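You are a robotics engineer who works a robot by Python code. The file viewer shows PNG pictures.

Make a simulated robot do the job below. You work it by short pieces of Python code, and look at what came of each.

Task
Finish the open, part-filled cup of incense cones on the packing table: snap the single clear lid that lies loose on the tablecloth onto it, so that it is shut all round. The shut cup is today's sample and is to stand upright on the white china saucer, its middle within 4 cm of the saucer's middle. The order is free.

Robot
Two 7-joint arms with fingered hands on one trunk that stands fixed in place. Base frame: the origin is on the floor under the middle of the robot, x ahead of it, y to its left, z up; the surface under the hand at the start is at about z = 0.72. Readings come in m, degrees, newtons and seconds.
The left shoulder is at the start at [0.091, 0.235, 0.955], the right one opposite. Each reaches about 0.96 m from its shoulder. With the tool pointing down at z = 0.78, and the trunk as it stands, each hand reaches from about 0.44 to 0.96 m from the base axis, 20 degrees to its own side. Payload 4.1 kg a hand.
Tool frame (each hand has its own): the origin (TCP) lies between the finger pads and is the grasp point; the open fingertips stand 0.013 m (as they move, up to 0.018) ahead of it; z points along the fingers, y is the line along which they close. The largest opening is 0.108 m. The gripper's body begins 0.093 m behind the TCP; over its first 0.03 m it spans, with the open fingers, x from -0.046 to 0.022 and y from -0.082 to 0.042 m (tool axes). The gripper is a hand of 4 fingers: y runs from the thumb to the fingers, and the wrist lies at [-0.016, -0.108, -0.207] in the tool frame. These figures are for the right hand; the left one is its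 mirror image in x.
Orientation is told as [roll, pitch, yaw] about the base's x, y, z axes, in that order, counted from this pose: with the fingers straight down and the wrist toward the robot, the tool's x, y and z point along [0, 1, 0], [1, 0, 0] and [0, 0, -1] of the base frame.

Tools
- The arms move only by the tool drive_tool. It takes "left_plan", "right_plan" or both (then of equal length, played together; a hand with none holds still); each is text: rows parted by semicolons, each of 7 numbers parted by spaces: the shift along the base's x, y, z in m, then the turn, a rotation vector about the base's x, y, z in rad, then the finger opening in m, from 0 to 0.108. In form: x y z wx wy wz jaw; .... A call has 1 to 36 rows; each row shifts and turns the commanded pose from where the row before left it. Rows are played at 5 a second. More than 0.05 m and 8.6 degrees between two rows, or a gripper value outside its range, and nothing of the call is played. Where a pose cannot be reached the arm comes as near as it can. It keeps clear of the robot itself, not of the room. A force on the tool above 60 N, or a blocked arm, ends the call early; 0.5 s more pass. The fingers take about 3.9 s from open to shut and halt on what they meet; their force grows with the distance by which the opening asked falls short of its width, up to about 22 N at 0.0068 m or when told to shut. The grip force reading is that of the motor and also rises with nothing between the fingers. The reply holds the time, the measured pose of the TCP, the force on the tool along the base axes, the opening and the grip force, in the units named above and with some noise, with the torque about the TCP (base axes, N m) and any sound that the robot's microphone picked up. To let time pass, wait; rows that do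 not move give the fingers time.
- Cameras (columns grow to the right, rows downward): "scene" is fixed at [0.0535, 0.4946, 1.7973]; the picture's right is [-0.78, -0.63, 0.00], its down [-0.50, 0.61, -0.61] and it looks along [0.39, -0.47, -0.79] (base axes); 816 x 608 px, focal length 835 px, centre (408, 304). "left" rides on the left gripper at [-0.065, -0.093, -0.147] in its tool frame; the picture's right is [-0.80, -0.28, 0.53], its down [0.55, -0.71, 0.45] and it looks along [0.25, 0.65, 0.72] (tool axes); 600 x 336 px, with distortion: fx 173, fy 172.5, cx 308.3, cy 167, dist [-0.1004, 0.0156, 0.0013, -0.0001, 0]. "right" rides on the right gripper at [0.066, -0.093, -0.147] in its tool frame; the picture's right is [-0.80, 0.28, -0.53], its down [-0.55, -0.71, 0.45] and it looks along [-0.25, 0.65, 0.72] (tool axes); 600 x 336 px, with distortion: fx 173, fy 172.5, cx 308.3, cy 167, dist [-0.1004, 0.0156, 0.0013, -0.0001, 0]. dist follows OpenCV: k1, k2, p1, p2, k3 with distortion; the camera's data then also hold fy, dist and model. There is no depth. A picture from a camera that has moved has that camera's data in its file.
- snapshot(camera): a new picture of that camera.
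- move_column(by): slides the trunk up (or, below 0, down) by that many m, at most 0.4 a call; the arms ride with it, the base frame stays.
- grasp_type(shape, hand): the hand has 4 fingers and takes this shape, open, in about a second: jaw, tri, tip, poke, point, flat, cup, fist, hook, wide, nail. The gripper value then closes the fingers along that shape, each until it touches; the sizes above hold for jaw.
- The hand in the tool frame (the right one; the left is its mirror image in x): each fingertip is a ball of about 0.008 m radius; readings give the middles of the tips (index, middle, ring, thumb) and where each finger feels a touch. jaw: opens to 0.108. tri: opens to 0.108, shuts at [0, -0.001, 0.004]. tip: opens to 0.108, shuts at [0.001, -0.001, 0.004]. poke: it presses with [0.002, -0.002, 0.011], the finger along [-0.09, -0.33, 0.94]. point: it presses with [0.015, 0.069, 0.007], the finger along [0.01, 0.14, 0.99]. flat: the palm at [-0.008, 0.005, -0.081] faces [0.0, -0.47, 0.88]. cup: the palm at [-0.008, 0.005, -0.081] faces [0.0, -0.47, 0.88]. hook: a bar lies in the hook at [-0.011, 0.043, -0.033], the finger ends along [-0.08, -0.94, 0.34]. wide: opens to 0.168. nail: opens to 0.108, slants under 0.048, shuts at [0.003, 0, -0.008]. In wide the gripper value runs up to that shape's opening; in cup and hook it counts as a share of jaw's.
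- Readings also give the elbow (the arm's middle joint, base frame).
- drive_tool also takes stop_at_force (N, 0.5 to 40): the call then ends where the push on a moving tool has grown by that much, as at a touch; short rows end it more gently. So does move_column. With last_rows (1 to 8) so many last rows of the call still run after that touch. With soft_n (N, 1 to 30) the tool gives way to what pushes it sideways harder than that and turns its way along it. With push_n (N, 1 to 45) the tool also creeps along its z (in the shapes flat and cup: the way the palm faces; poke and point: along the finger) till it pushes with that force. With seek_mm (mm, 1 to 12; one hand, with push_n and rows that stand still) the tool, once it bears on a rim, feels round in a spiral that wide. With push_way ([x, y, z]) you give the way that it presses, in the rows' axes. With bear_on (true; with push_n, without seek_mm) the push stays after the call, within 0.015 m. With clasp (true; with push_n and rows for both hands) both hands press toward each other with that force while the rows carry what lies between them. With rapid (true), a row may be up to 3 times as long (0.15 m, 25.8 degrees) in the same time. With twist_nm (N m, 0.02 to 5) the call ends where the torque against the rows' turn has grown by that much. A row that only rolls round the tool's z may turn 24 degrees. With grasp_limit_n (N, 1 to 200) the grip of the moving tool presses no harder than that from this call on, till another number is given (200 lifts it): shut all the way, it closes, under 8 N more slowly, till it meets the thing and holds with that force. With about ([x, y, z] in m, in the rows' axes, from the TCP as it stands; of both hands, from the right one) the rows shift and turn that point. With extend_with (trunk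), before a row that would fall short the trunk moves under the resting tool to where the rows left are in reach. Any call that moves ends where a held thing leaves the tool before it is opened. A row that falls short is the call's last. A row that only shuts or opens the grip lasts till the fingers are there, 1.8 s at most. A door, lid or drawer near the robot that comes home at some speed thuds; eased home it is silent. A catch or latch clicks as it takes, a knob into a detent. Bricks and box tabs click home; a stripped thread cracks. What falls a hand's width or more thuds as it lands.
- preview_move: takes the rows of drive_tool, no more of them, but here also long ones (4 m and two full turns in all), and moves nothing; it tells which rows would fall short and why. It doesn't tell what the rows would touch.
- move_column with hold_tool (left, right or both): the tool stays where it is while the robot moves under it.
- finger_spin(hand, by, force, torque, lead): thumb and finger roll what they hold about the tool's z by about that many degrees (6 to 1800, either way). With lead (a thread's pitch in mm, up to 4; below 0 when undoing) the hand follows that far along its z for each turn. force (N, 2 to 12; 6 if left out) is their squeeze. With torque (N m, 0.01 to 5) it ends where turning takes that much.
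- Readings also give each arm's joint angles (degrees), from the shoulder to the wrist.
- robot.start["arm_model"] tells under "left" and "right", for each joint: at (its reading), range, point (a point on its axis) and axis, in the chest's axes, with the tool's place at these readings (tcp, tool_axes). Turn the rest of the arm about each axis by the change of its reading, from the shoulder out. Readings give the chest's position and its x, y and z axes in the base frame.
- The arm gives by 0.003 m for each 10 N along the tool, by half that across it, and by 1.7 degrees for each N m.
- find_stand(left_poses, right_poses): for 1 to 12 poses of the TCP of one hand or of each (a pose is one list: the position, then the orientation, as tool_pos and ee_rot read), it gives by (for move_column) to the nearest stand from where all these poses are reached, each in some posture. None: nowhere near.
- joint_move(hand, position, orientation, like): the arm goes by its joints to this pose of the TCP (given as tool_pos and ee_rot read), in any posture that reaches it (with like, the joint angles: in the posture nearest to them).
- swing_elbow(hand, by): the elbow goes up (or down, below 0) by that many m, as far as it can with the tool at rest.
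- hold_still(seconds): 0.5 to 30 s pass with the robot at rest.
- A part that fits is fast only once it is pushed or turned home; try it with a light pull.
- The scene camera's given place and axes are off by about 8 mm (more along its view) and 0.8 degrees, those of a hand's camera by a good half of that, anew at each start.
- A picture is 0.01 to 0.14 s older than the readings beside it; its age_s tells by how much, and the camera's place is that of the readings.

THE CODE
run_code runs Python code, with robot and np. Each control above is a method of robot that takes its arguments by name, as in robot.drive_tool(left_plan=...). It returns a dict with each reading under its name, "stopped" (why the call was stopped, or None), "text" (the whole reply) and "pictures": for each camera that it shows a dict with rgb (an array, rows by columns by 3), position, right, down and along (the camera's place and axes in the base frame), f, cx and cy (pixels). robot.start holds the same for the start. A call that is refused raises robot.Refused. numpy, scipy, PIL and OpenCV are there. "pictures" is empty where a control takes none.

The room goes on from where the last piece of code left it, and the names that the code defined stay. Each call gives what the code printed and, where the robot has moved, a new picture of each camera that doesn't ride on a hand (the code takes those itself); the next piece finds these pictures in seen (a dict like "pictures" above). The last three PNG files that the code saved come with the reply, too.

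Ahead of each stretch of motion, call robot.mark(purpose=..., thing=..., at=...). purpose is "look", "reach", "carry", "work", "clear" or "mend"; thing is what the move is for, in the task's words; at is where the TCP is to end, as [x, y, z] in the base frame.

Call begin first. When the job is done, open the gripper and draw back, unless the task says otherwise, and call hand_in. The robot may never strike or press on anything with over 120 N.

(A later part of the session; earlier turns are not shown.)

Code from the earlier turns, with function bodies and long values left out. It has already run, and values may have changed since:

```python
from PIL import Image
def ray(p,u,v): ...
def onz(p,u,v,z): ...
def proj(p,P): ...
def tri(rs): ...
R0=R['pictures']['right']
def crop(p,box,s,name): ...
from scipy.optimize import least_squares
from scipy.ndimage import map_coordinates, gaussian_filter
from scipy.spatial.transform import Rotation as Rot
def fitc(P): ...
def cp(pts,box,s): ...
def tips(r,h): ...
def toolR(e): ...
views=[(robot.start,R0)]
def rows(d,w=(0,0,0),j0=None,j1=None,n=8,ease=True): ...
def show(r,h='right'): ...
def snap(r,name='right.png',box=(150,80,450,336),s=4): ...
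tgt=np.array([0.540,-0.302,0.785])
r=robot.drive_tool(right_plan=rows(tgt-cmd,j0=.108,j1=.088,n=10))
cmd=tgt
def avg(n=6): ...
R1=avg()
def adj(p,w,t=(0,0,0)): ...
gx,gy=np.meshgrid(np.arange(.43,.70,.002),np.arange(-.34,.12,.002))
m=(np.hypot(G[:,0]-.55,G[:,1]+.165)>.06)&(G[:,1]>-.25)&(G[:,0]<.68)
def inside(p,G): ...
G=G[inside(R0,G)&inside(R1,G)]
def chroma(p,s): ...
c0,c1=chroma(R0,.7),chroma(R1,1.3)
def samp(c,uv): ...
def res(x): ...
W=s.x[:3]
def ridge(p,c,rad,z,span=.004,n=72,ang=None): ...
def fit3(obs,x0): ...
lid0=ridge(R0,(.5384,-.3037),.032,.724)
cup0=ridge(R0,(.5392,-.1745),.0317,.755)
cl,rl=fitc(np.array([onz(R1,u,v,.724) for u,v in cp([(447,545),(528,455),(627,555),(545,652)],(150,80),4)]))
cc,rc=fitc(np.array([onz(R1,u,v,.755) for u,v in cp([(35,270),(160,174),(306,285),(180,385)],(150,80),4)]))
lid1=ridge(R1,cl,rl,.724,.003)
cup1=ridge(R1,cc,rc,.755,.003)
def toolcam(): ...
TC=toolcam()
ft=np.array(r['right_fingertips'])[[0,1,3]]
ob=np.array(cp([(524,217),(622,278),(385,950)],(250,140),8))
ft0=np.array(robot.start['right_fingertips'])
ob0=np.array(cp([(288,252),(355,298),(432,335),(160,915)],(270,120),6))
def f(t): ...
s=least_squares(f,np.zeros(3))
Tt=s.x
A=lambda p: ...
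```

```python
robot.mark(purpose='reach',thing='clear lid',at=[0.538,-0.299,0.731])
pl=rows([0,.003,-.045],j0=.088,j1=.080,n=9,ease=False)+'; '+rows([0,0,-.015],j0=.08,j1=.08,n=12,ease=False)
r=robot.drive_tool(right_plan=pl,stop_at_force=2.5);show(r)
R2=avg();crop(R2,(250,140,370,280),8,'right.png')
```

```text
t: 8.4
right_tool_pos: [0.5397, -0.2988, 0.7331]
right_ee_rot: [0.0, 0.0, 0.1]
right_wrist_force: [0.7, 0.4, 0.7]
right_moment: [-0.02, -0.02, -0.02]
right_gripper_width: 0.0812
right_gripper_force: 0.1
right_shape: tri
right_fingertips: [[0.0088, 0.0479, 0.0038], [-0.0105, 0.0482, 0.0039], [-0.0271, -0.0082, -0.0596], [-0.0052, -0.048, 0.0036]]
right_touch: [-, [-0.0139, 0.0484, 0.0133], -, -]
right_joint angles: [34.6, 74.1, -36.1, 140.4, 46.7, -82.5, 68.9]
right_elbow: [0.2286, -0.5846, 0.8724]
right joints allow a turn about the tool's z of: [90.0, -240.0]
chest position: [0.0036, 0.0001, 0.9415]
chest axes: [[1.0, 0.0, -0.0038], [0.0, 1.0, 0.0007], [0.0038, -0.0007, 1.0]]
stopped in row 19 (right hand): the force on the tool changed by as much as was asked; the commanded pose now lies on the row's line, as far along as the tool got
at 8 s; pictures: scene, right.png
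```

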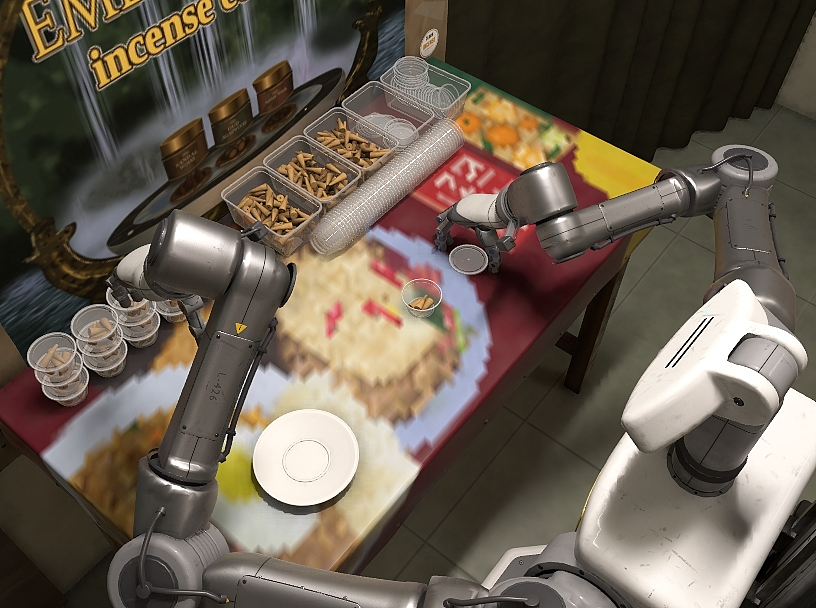

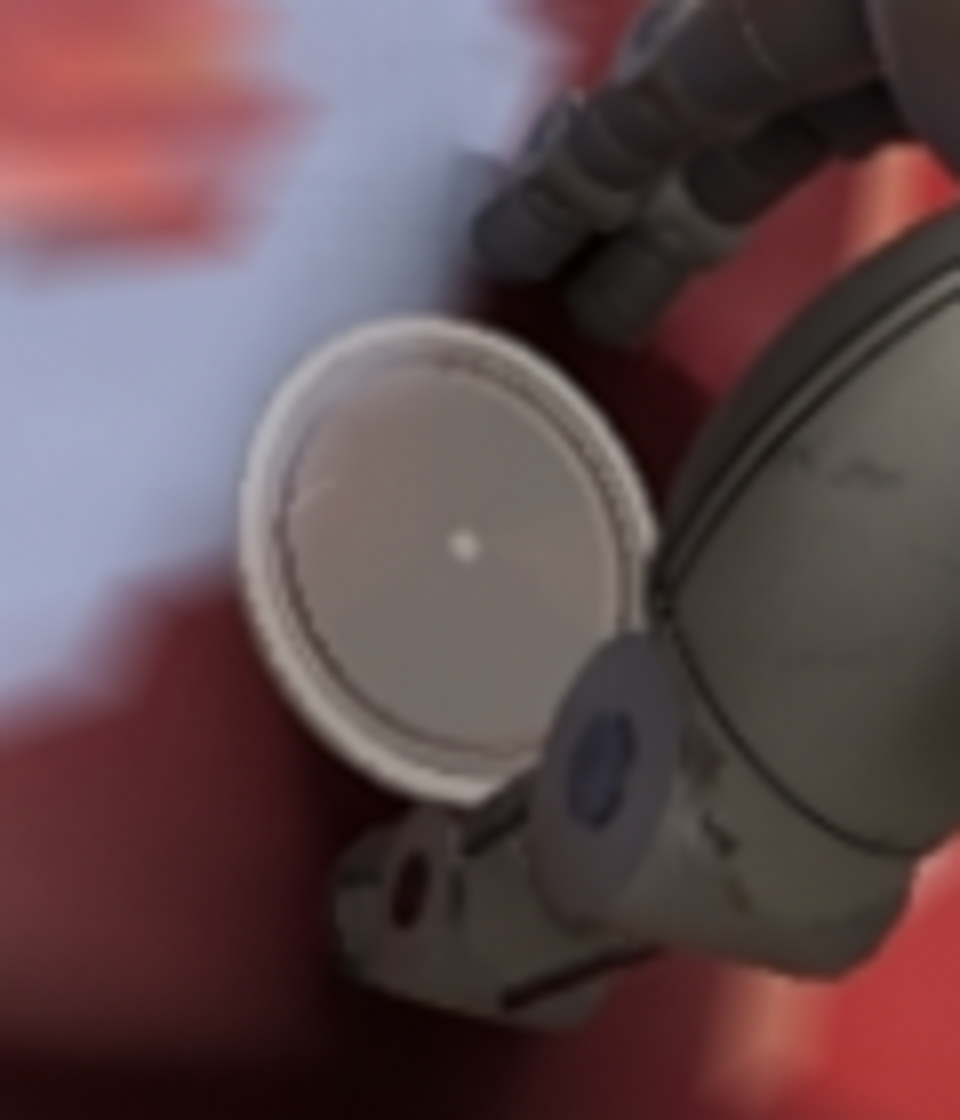

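```python
def f(t): return np.r_[(proj(adj(TC,W,t),np.r_[ft,ft0])-np.r_[ob,ob0]).ravel(),t/.005*.7,(.71867+(adj(R1,W,t)['position']-R1['position'])[2]-.720)/.0004]
s=least_squares(f,np.zeros(3));Tt=s.x;print(Tt,s.fun.round(1))
print('lid',fit3([(A(R0),lid0),(A(R1),lid1)],[*cl,.724,rl]))
print('dot',tri([ray(A(R1),*cp([(281,611)],(250,140),8)[0]),ray(A(R2),*cp([(463,546)],(250,140),8)[0])]))
cup2=ridge(A(R2),(.54,-.17),.0317,.756,.004)
print('cup',fit3([(A(R0),cup0),(A(R1),cup1),(A(R2),cup2)],[*cc,.755,rc]))
robot.mark(purpose='reach',thing='clear lid',at=[0.539,-0.299,0.733])
r=robot.drive_tool(right_plan='0 0 0 0 0 0 0.055; 0 0 0 0 0 0 0.055; 0 0 0 0 0 0 0.055',grasp_limit_n=8);show(r)
R3=avg();crop(R3,(250,140,370,280),8,'right.png')
```

```text
[-0.00135854 -0.00726601  0.00208929] [-0.5  1.3 -0.5  0.5  1.2  1.  -0.9  0.4 -0.8  0.4 -0.9  0.5  0.4 -2.5
 -0.2 -1.   0.3 -0.8]
lid (array([ 0.5376, -0.2999,  0.7258,  0.0317]), np.float64(0.00018192810227501272))
dot (array([ 0.54149466, -0.30032434,  0.71939876]), [np.float64(0.0015150868775519206), np.float64(0.0015150868775520776)])
cup (array([ 0.54  , -0.1706,  0.7587,  0.0312]), np.float64(0.0004807283978733867))
t: 10.1
right_tool_pos: [0.5397, -0.2986, 0.7348]
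right_ee_rot: [0.0, 0.1, 0.1]
right_wrist_force: [1.4, 0.2, 4.9]
right_mean force: [0.17, 0.01, 2.09]
right_moment: [-0.01, 0.03, 0.01]
right_gripper_width: 0.0489
right_gripper_force: 1.6
right_shape: tri
right_fingertips: [[0.0089, 0.0331, 0.0039], [-0.0094, 0.0331, 0.0035], [-0.0267, -0.0068, -0.0671], [-0.0025, -0.032, 0.0029]]
right_touch: [[0.0082, 0.0303, 0.0103], [-0.0083, 0.0306, 0.0111], -, [-0.0038, -0.0328, 0.0111]]
right_joint angles: [34.8, 74.2, -36.0, 140.4, 47.1, -82.6, 68.9]
right_elbow: [0.2323, -0.5867, 0.8763]
right joints allow a turn about the tool's z of: [90.0, -240.0]
chest position: [0.0034, 0.0003, 0.9415]
chest axes: [[1.0, 0.0, -0.0036], [0.0, 1.0, 0.0006], [0.0036, -0.0006, 1.0]]
at 10 s; pictures: scene, right.png
```

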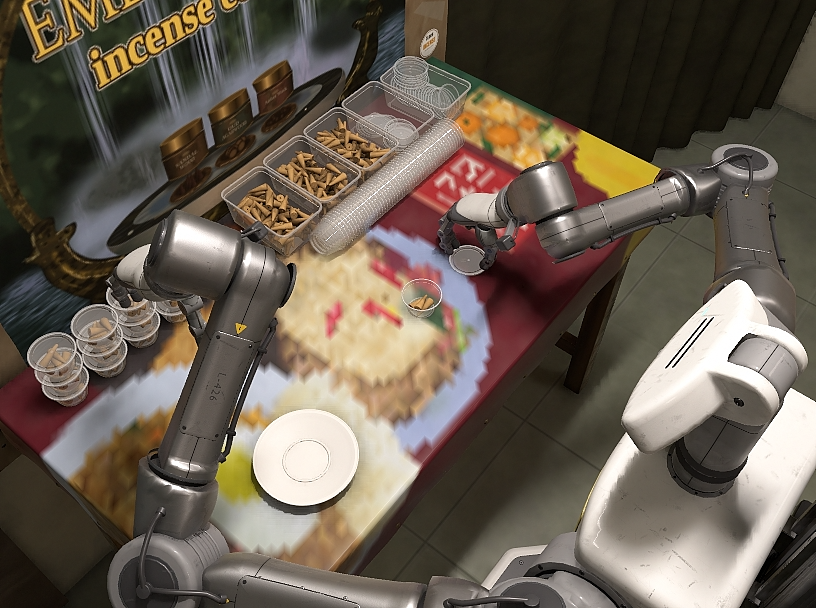

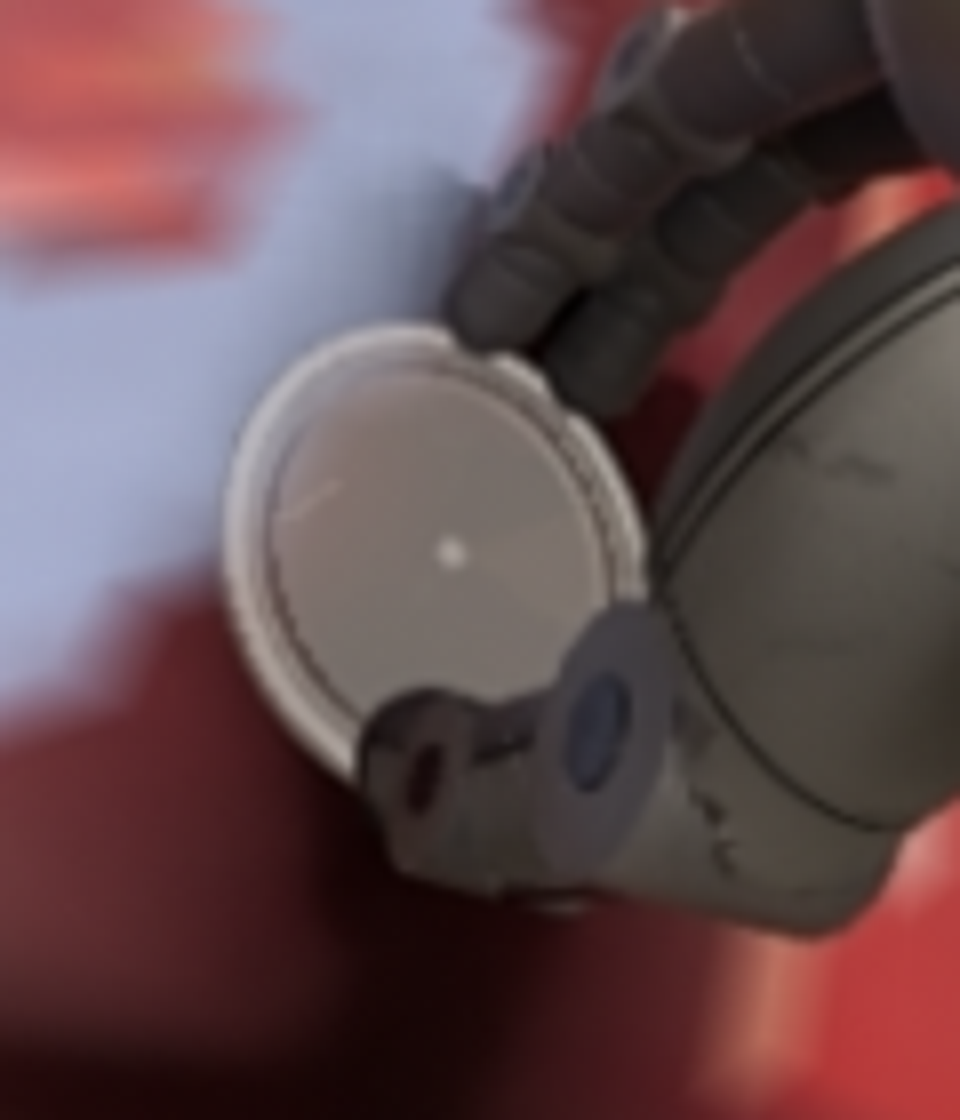

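```python
for i in range(2):
    q=robot.hold_still(seconds=0.5)
    print(q['right_tool_pos'],q['right_mean force'],q['right_gripper_width'],q['right_gripper_force'],q['right_fingertips'],q.get('right_touch'))
R3=avg(12)
crop(R3,(270,160,345,260),12,'right.png')
Ss=[robot.snapshot(camera='scene')['pictures']['scene'] for _ in range(8)]
S3=dict(Ss[0]);S3['rgb']=np.mean([q['rgb'] for q in Ss],0).round().astype(np.uint8)
crop(S3,(425,205,515,285),12,'crop.png')
crop(S3,(350,45,480,160),8,'left.png')
```

```text
[0.5396, -0.2987, 0.7349] [1.28, 0.09, 4.3] 0.05 1.1 [[0.0088, 0.0341, 0.0039], [-0.0086, 0.034, 0.0039], [-0.0265, -0.0073, -0.0639], [-0.0025, -0.032, 0.0029]] [None, [-0.0087, 0.0301, 0.0103], None, [-0.0034, -0.0315, 0.0112]]
[0.5396, -0.2988, 0.7349] [1.18, -0.26, 4.34] 0.0492 0.4 [[0.0098, 0.0307, 0.0043], [-0.0102, 0.0326, 0.0054], [-0.027, -0.0079, -0.063], [-0.0034, -0.033, 0.0024]] [[0.0092, 0.0289, 0.0097], [-0.009, 0.0284, 0.0106], None, [-0.0036, -0.0334, 0.0116]]
at 11 s; pictures: scene, right.png, crop.png, left.png
```

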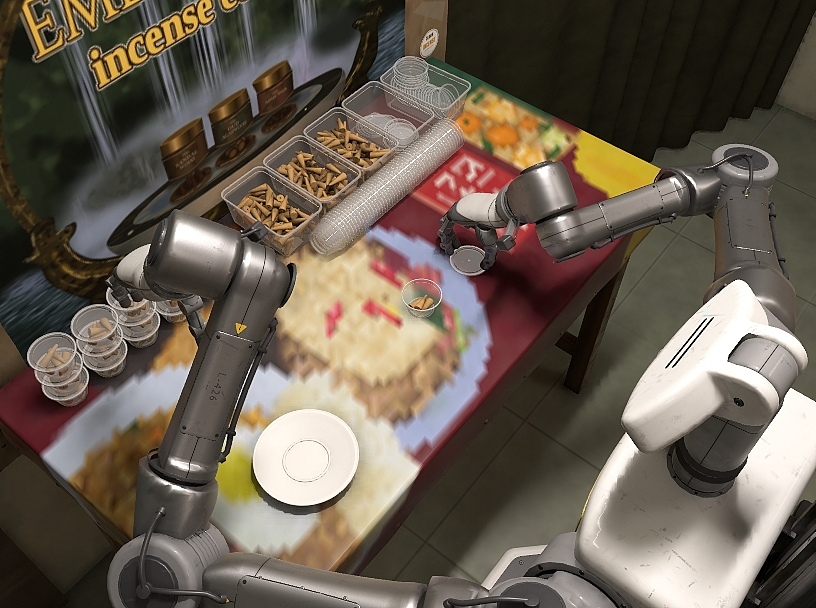

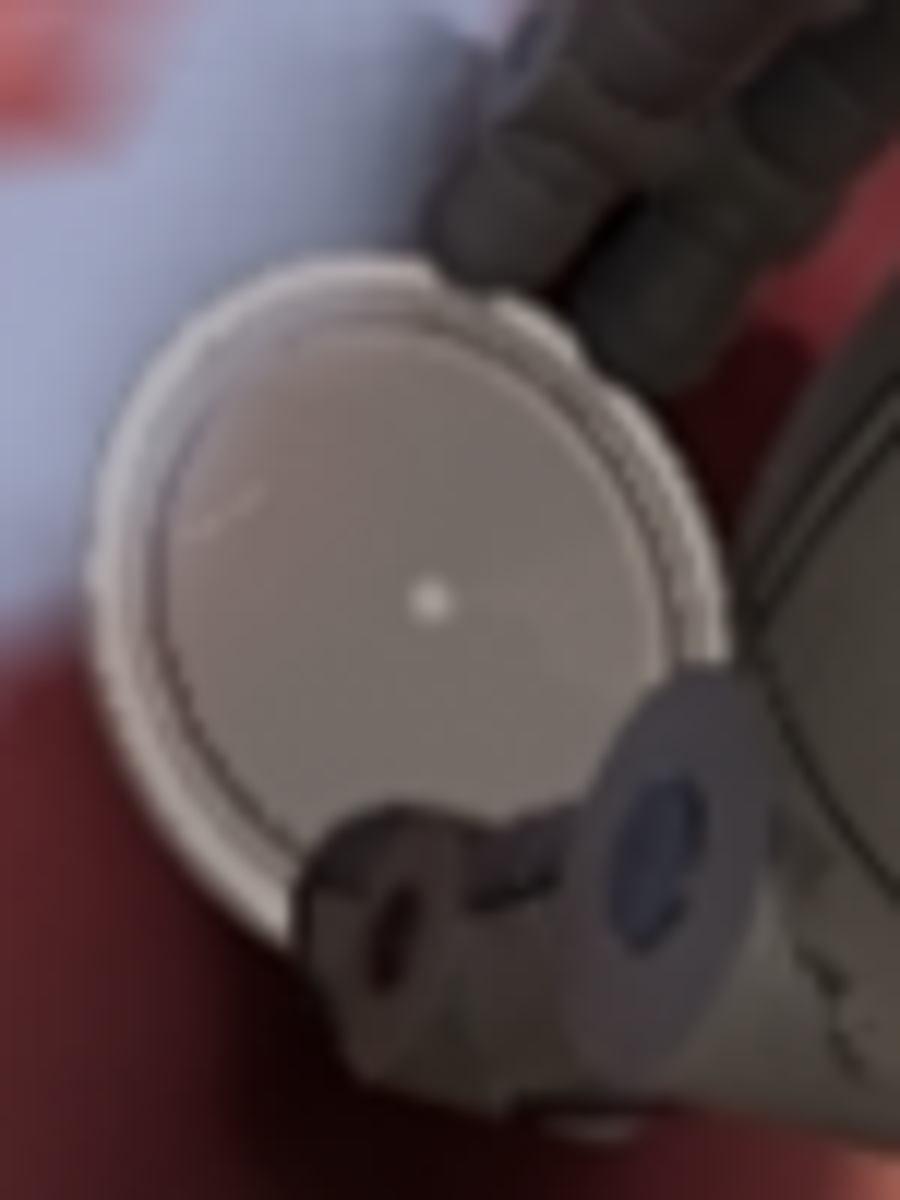

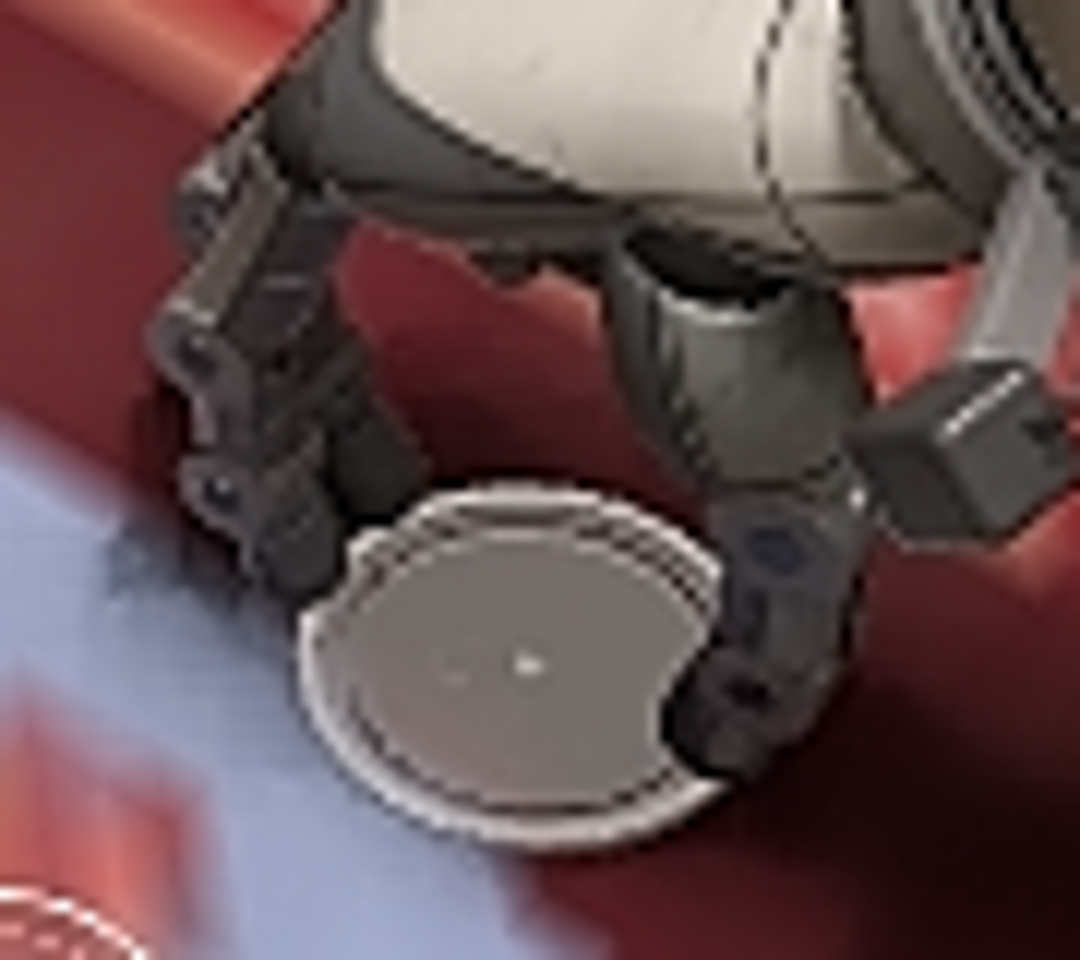

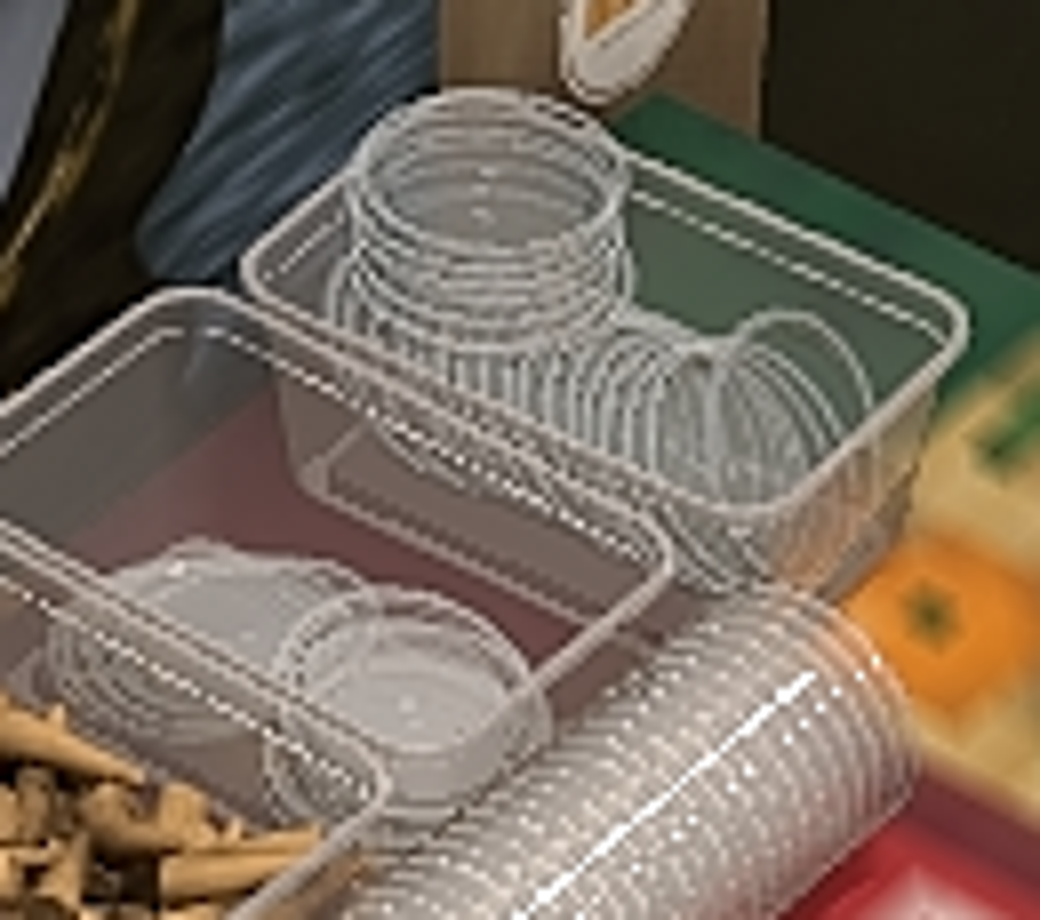

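```python
robot.mark(purpose='mend',thing='clear lid',at=[0.537,-0.299,0.7315])
r=robot.drive_tool(right_plan='0 0 0.0035 0 0 0 0.055; 0 0 0 0 0 0 0.074; -0.003 0 -0.001 0 -0.015 0 0.074; 0 0 -0.002 0 0 0 0.074');show(r)
r=robot.drive_tool(right_plan='; '.join(['0 0 0 0 0 0 0.074']*5),push_n=5);show(r)
R4=avg();crop(R4,(250,140,370,280),8,'right.png')
```

```text
t: 12.8
right_tool_pos: [0.537, -0.2995, 0.7337]
right_ee_rot: [0.2, -0.4, 0.0]
right_wrist_force: [0.0, -0.7, 0.3]
right_moment: [0.02, -0.01, 0.0]
right_gripper_width: 0.0731
right_gripper_force: 0.0
right_shape: tri
right_fingertips: [[0.0103, 0.0452, 0.0039], [-0.0088, 0.0436, 0.0039], [-0.027, -0.0076, -0.0592], [-0.0043, -0.0452, 0.0033]]
right_joint angles: [33.8, 74.6, -35.8, 141.3, 46.0, -82.2, 69.3]
right_elbow: [0.226, -0.5893, 0.8742]
right joints allow a turn about the tool's z of: [90.0, -240.0]
chest position: [0.0036, 0.0001, 0.9415]
chest axes: [[1.0, 0.0, -0.0039], [0.0, 1.0, 0.0008], [0.0039, -0.0008, 1.0]]
t: 14.1
right_tool_pos: [0.5372, -0.2978, 0.7327]
right_ee_rot: [0.1, -0.5, 0.0]
right_wrist_force: [0.4, 0.0, 6.0]
right_mean force: [-0.01, 0.04, 4.41]
right_moment: [-0.06, 0.08, -0.01]
right_gripper_width: 0.0741
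right_gripper_force: 0.0
right_shape: tri
right_fingertips: [[0.0103, 0.0452, 0.0039], [-0.0088, 0.0436, 0.0039], [-0.027, -0.0076, -0.0592], [-0.0043, -0.0452, 0.0033]]
right_touch: [-, [-0.0132, 0.0438, 0.0132], -, [-0.0013, -0.0499, 0.0117]]
right_joint angles: [33.8, 74.3, -36.0, 141.1, 45.6, -82.2, 69.3]
right_elbow: [0.2277, -0.5849, 0.873]
right joints allow a turn about the tool's z of: [90.0, -240.0]
chest position: [0.0034, 0.0002, 0.9415]
chest axes: [[1.0, 0.0, -0.0035], [0.0, 1.0, 0.0006], [0.0035, -0.0006, 1.0]]
at 14 s; pictures: scene, right.png
```

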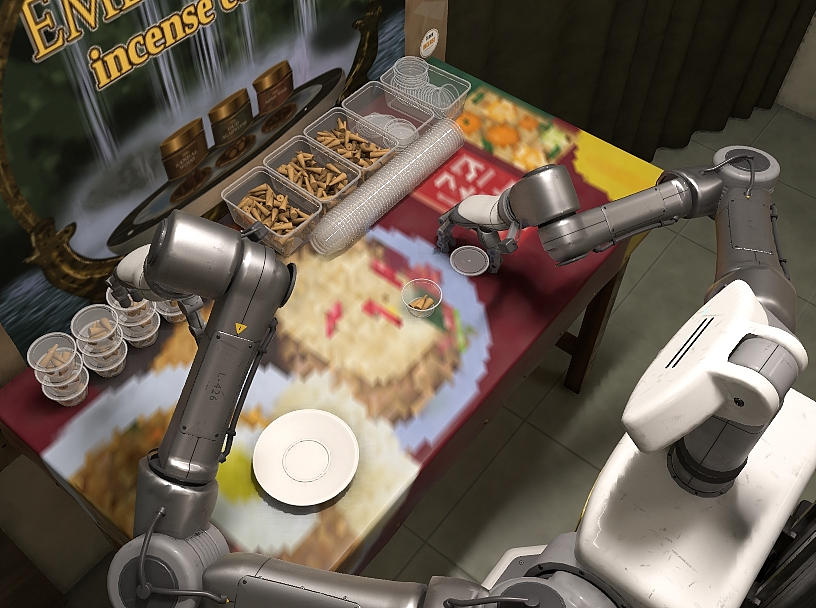

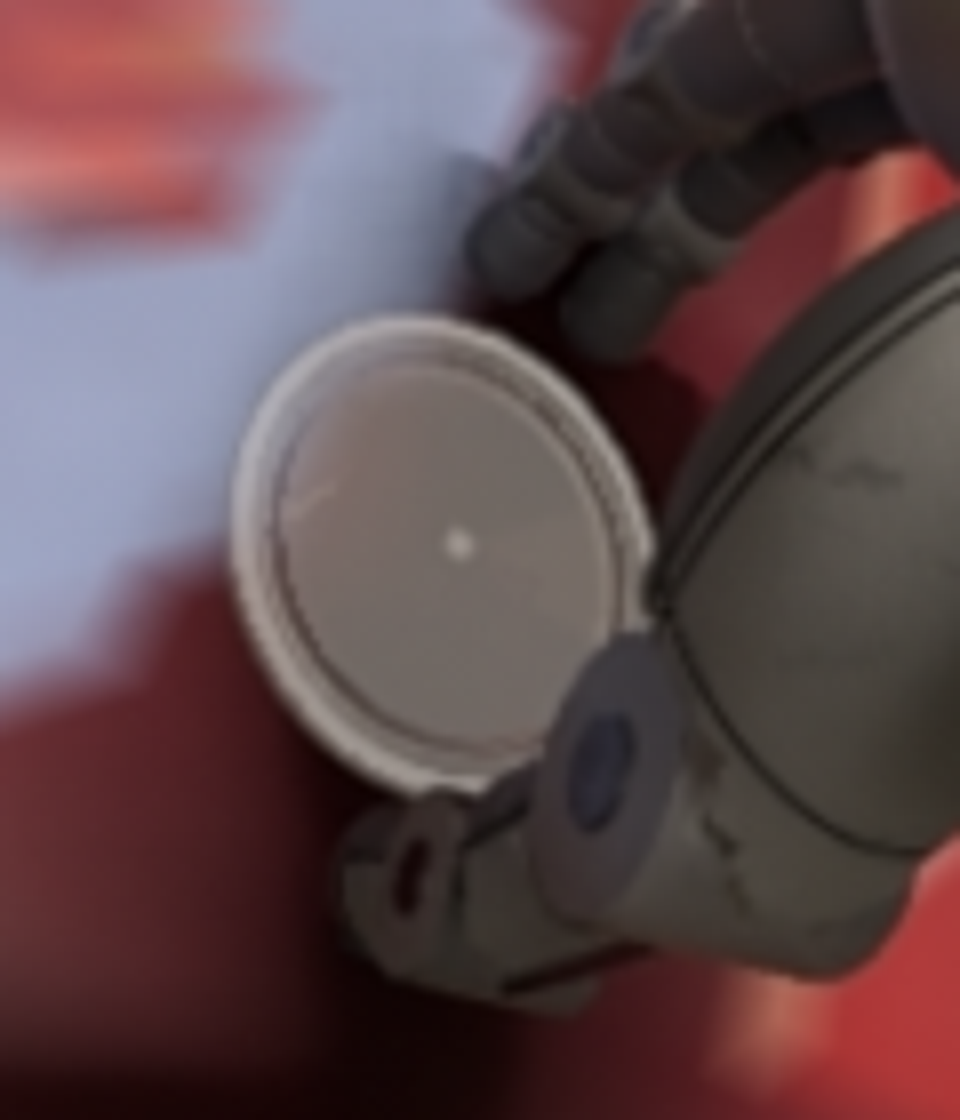

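```python
r=robot.drive_tool(right_plan='; '.join(['0 0 0 0 0 0 0.060']*4),push_n=4,grasp_limit_n=4);show(r)
R5=avg();crop(R5,(250,140,370,280),8,'right.png')
```

```text
t: 16.0
right_tool_pos: [0.538, -0.298, 0.7329]
right_ee_rot: [0.1, -0.4, 0.0]
right_wrist_force: [0.3, -0.5, 4.7]
right_mean force: [-0.61, -0.35, 4.85]
right_moment: [-0.01, 0.15, 0.03]
right_gripper_width: 0.0577
right_gripper_force: 0.9
right_shape: tri
right_fingertips: [[0.0102, 0.0352, 0.0053], [-0.0088, 0.0356, 0.0037], [-0.0269, -0.0078, -0.0626], [-0.0037, -0.0381, 0.0033]]
right_touch: [[0.0093, 0.0316, 0.009], [-0.0083, 0.0311, 0.009], -, [-0.0008, -0.0386, 0.0113]]
right_joint angles: [33.8, 74.4, -35.9, 141.2, 45.7, -82.3, 69.3]
right_elbow: [0.2288, -0.588, 0.8713]
right joints allow a turn about the tool's z of: [90.0, -240.0]
chest position: [0.0034, 0.0002, 0.9415]
chest axes: [[1.0, 0.0, -0.0035], [0.0, 1.0, 0.0006], [0.0035, -0.0006, 1.0]]
at 16 s; pictures: scene, right.png
```

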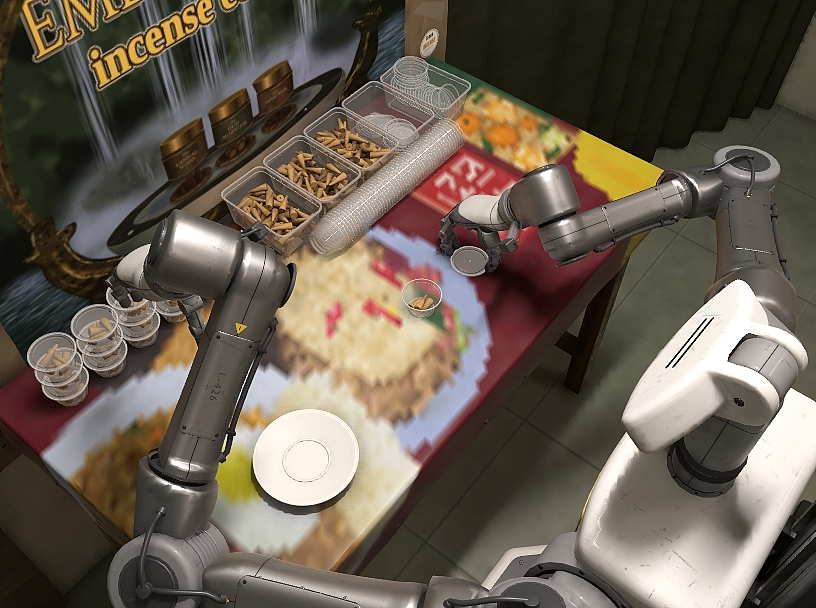

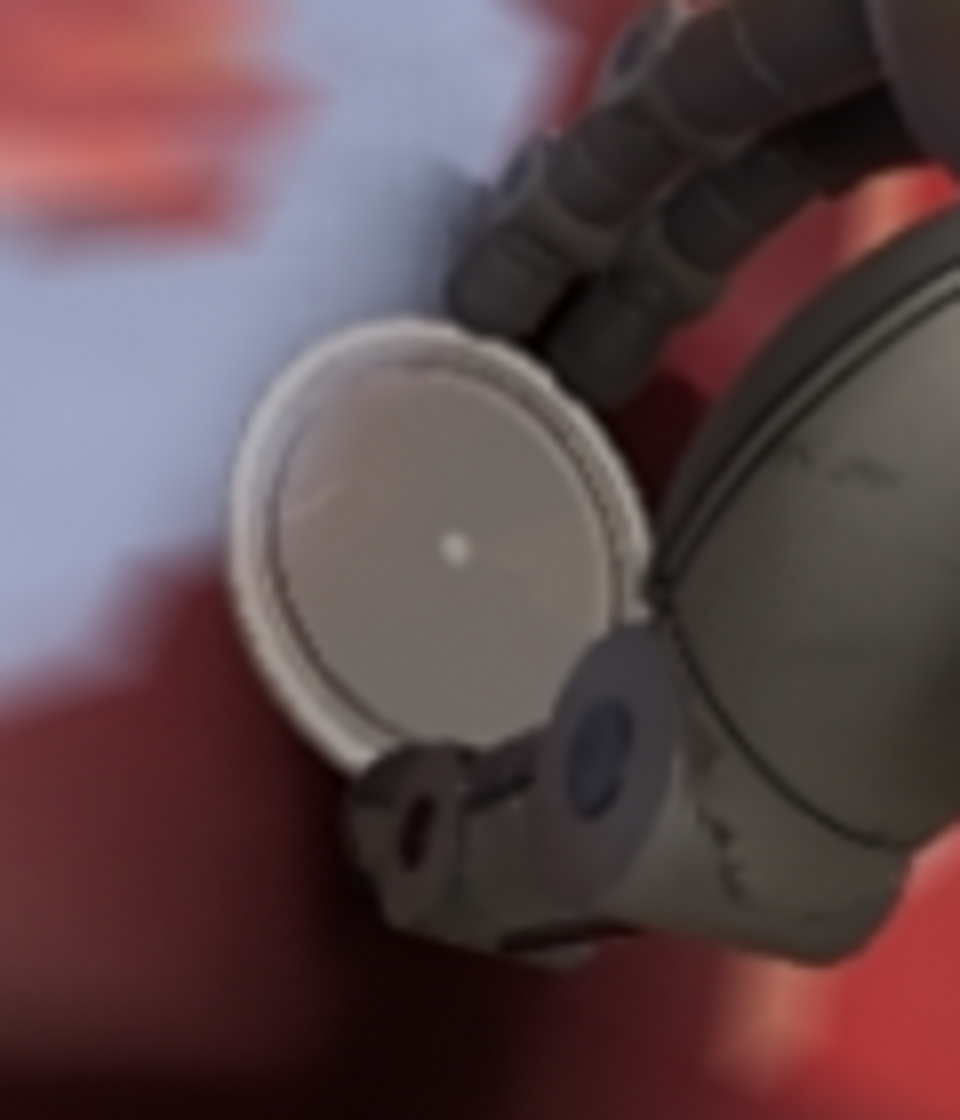

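```python
robot.mark(purpose='carry',thing='clear lid',at=[0.54,-0.169,0.78])
r=robot.drive_tool(right_plan='0 0 0.001 0 0 0 0.060; 0 0 0.001 0 0 0 0.060; 0 0 0.002 0 0 0 0.060; 0 0 0.003 0 0 0 0.060; 0 0 0.003 0 0 0 0.060');show(r)
R6=avg();crop(R6,(250,140,370,280),8,'right.png')
```

```text
t: 17.3
right_tool_pos: [0.5374, -0.2995, 0.7403]
right_ee_rot: [0.0, -0.6, 0.0]
right_wrist_force: [0.4, 0.0, -0.1]
right_moment: [0.0, -0.01, -0.04]
right_gripper_width: 0.0592
right_gripper_force: 0.1
right_shape: tri
right_fingertips: [[0.0086, 0.0371, 0.005], [-0.0091, 0.0373, 0.0032], [-0.0269, -0.008, -0.0604], [-0.0037, -0.0381, 0.0033]]
right_joint angles: [34.6, 74.8, -35.3, 141.4, 47.0, -82.7, 69.3]
right_elbow: [0.2272, -0.585, 0.8775]
right joints allow a turn about the tool's z of: [90.0, -240.0]
chest position: [0.0037, 0.0001, 0.9415]
chest axes: [[1.0, 0.0, -0.0039], [0.0, 1.0, 0.0007], [0.0039, -0.0007, 1.0]]
stopped in row 5 (right hand): the held thing left the tool; the commanded pose is now the measured one
at 17 s; pictures: scene, right.png
```

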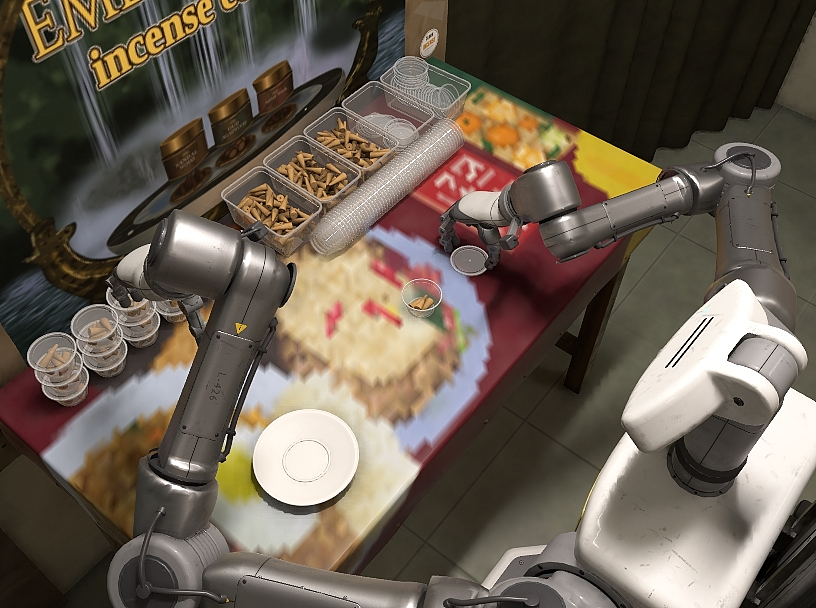

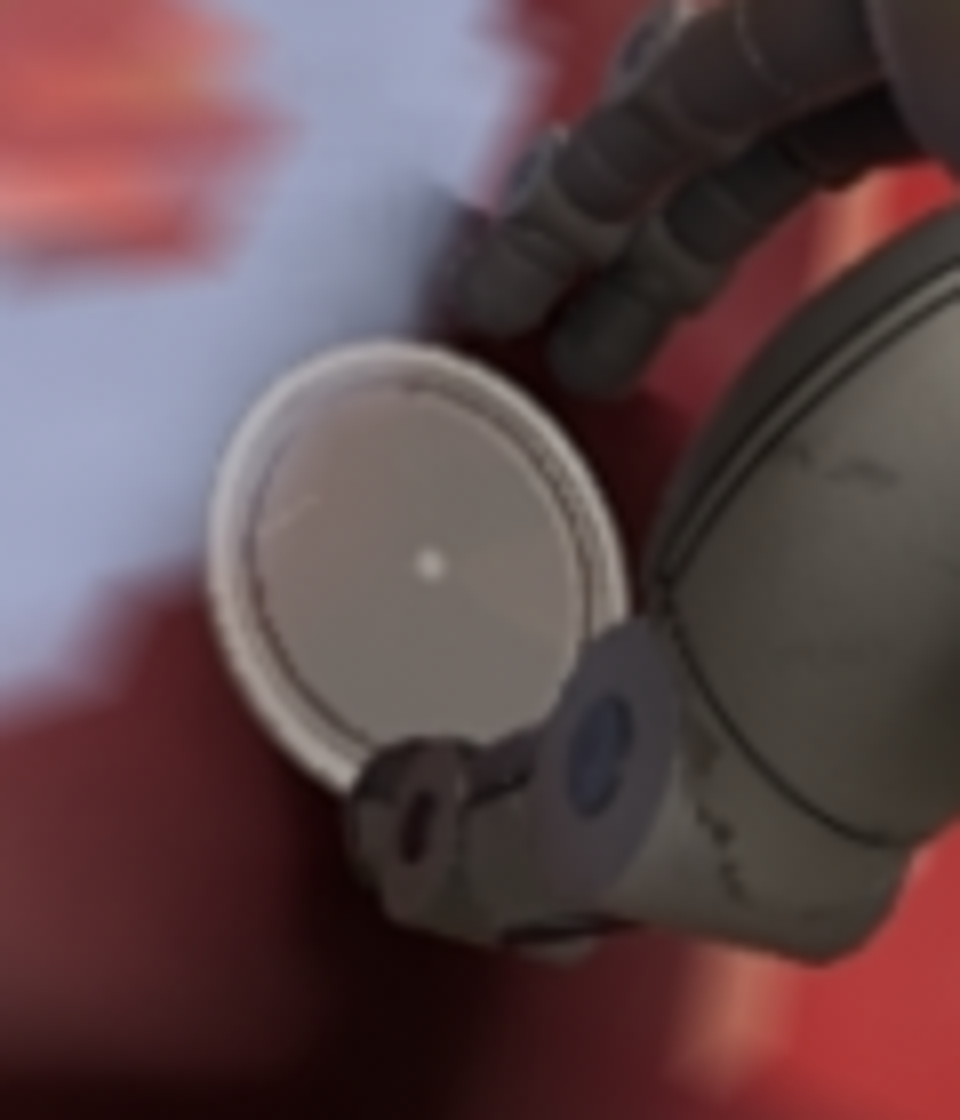

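```python
robot.mark(purpose='mend',thing='clear lid',at=[0.537,-0.299,0.732])
r=robot.drive_tool(right_plan='0 0 0.004 0 0 0 0.066; 0 0 0.003 0 0 0 0.070')
r=robot.grasp_type(shape='nail',hand='right');print(r['right_gripper_width'],r['right_fingertips'])
r=robot.drive_tool(right_plan='0 0 0 0 0 0 0.070; 0 0 -0.004 0 0 0 0.070');show(r)
R7=avg();crop(R7,(250,140,370,280),8,'right.png')
def savg(n=6):
    Ss=[robot.snapshot(camera='scene')['pictures']['scene'] for _ in range(n)]
    s=dict(Ss[0]);s['rgb']=np.mean([q['rgb'] for q in Ss],0).round().astype(np.uint8);return s
crop(savg(),(425,195,515,285),12,'crop.png')
```

```text
0.1038 [[0.0004, 0.0559, 0.005], [-0.0094, -0.004, -0.046], [-0.0269, -0.008, -0.0604], [-0.0068, -0.0609, 0.0021]]
t: 20.8
right_tool_pos: [0.5364, -0.298, 0.7444]
right_ee_rot: [0.1, -0.5, 0.0]
right_wrist_force: [-0.5, 0.4, 0.4]
right_moment: [-0.01, 0.0, 0.02]
right_gripper_width: 0.0704
right_gripper_force: 0.1
right_shape: nail
right_fingertips: [[-0.0003, 0.0433, 0.0027], [-0.0094, -0.004, -0.0513], [-0.0269, -0.0083, -0.0592], [-0.0038, -0.0422, 0.002]]
right_joint angles: [34.9, 75.0, -35.0, 141.5, 47.6, -82.9, 69.3]
right_elbow: [0.2275, -0.5848, 0.8795]
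right joints allow a turn about the tool's z of: [90.0, -240.0]
chest position: [0.0037, 0.0001, 0.9415]
chest axes: [[1.0, 0.0, -0.0039], [0.0, 1.0, 0.0008], [0.0039, -0.0008, 1.0]]
at 21 s; pictures: scene, right.png, crop.png
```

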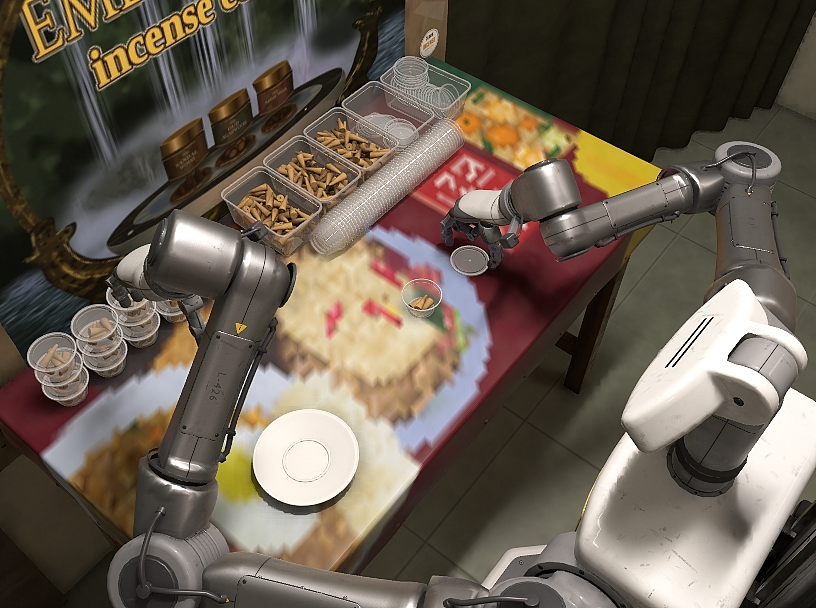

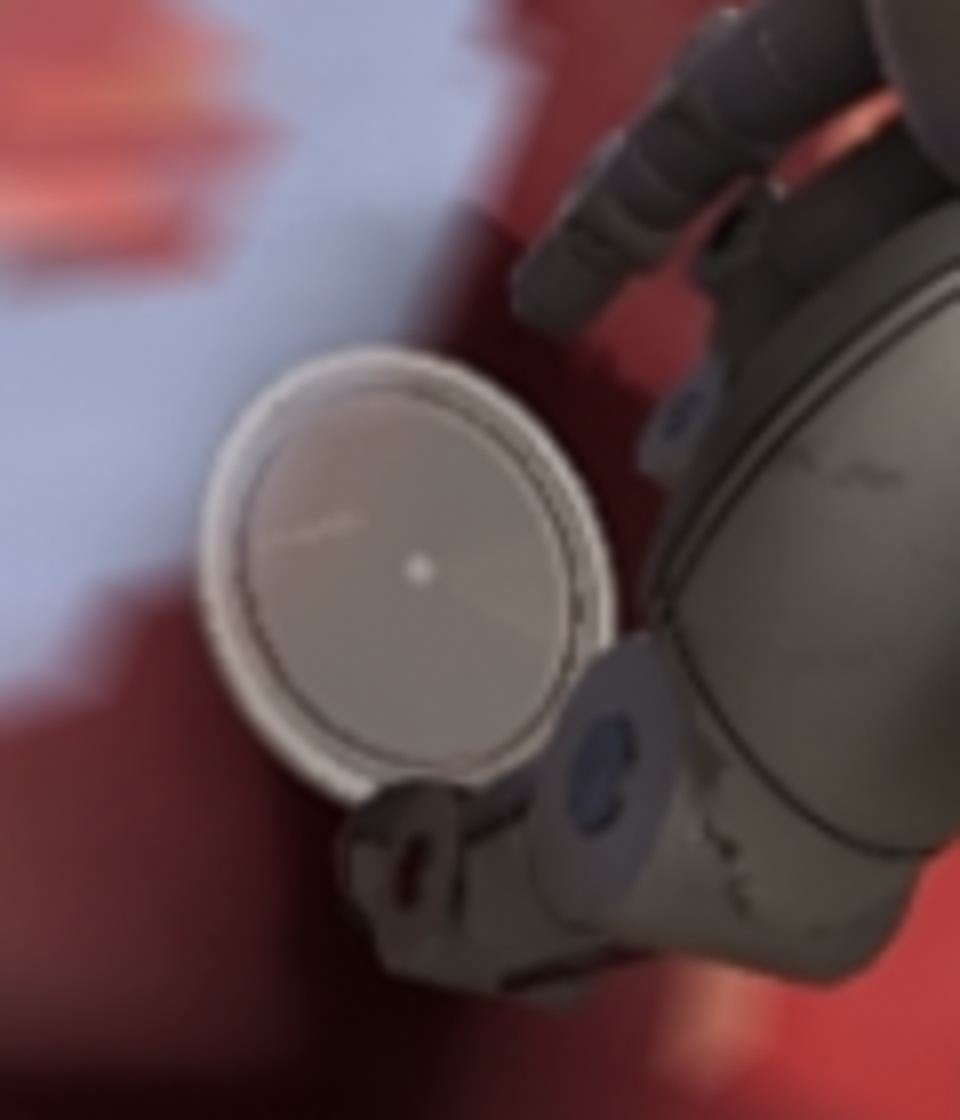

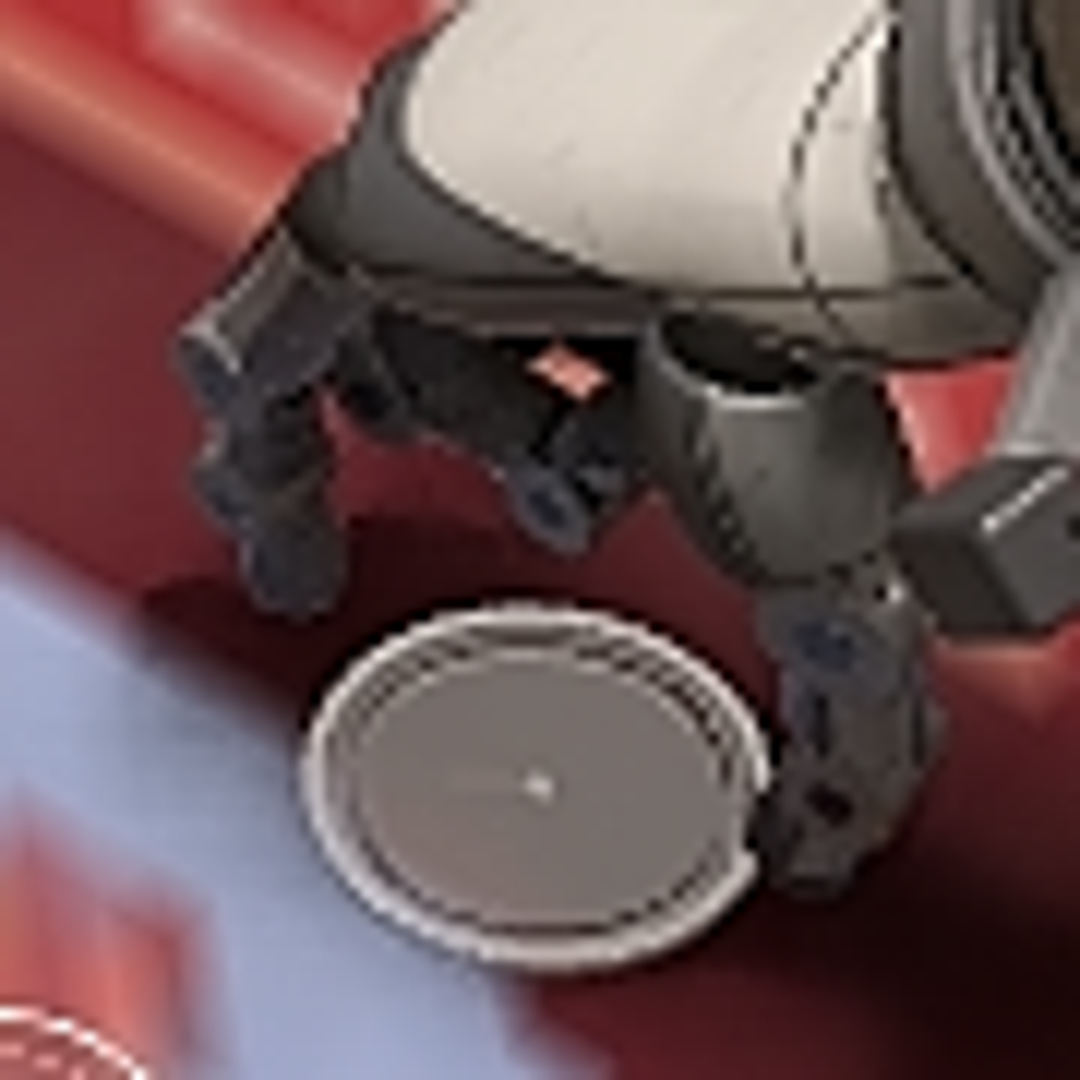

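```python
r=robot.drive_tool(right_plan='0 0.001 -0.004 0 0 0 0.070; 0 0.001 -0.004 0 0 0 0.070; 0 0 -0.003 0 0 0 0.070; 0 0 -0.001 0 0 0 0.070')
r=robot.drive_tool(right_plan='; '.join(['0 0 0 0 0 0 0.070']*4),push_n=5);show(r)
R8=avg();crop(R8,(250,140,370,280),8,'right.png')
```

```text
t: 22.9
right_tool_pos: [0.5371, -0.2981, 0.7323]
right_ee_rot: [0.0, -0.5, 0.0]
right_wrist_force: [0.6, -0.2, 4.2]
right_mean force: [0.2, -0.16, 3.4]
right_moment: [-0.04, 0.17, 0.03]
right_gripper_width: 0.0698
right_gripper_force: 0.0
right_shape: nail
right_fingertips: [[-0.0003, 0.0433, 0.0027], [-0.0094, -0.004, -0.0513], [-0.0269, -0.0083, -0.0592], [-0.0043, -0.0433, 0.0012]]
right_touch: [-, -, -, [-0.0013, -0.0469, 0.0111]]
right_joint angles: [33.9, 73.9, -36.1, 141.1, 45.3, -82.5, 69.3]
right_elbow: [0.2291, -0.585, 0.8708]
right joints allow a turn about the tool's z of: [90.0, -240.0]
chest position: [0.0034, 0.0002, 0.9415]
chest axes: [[1.0, 0.0, -0.0036], [0.0, 1.0, 0.0007], [0.0036, -0.0007, 1.0]]
at 23 s; pictures: scene, right.png
```

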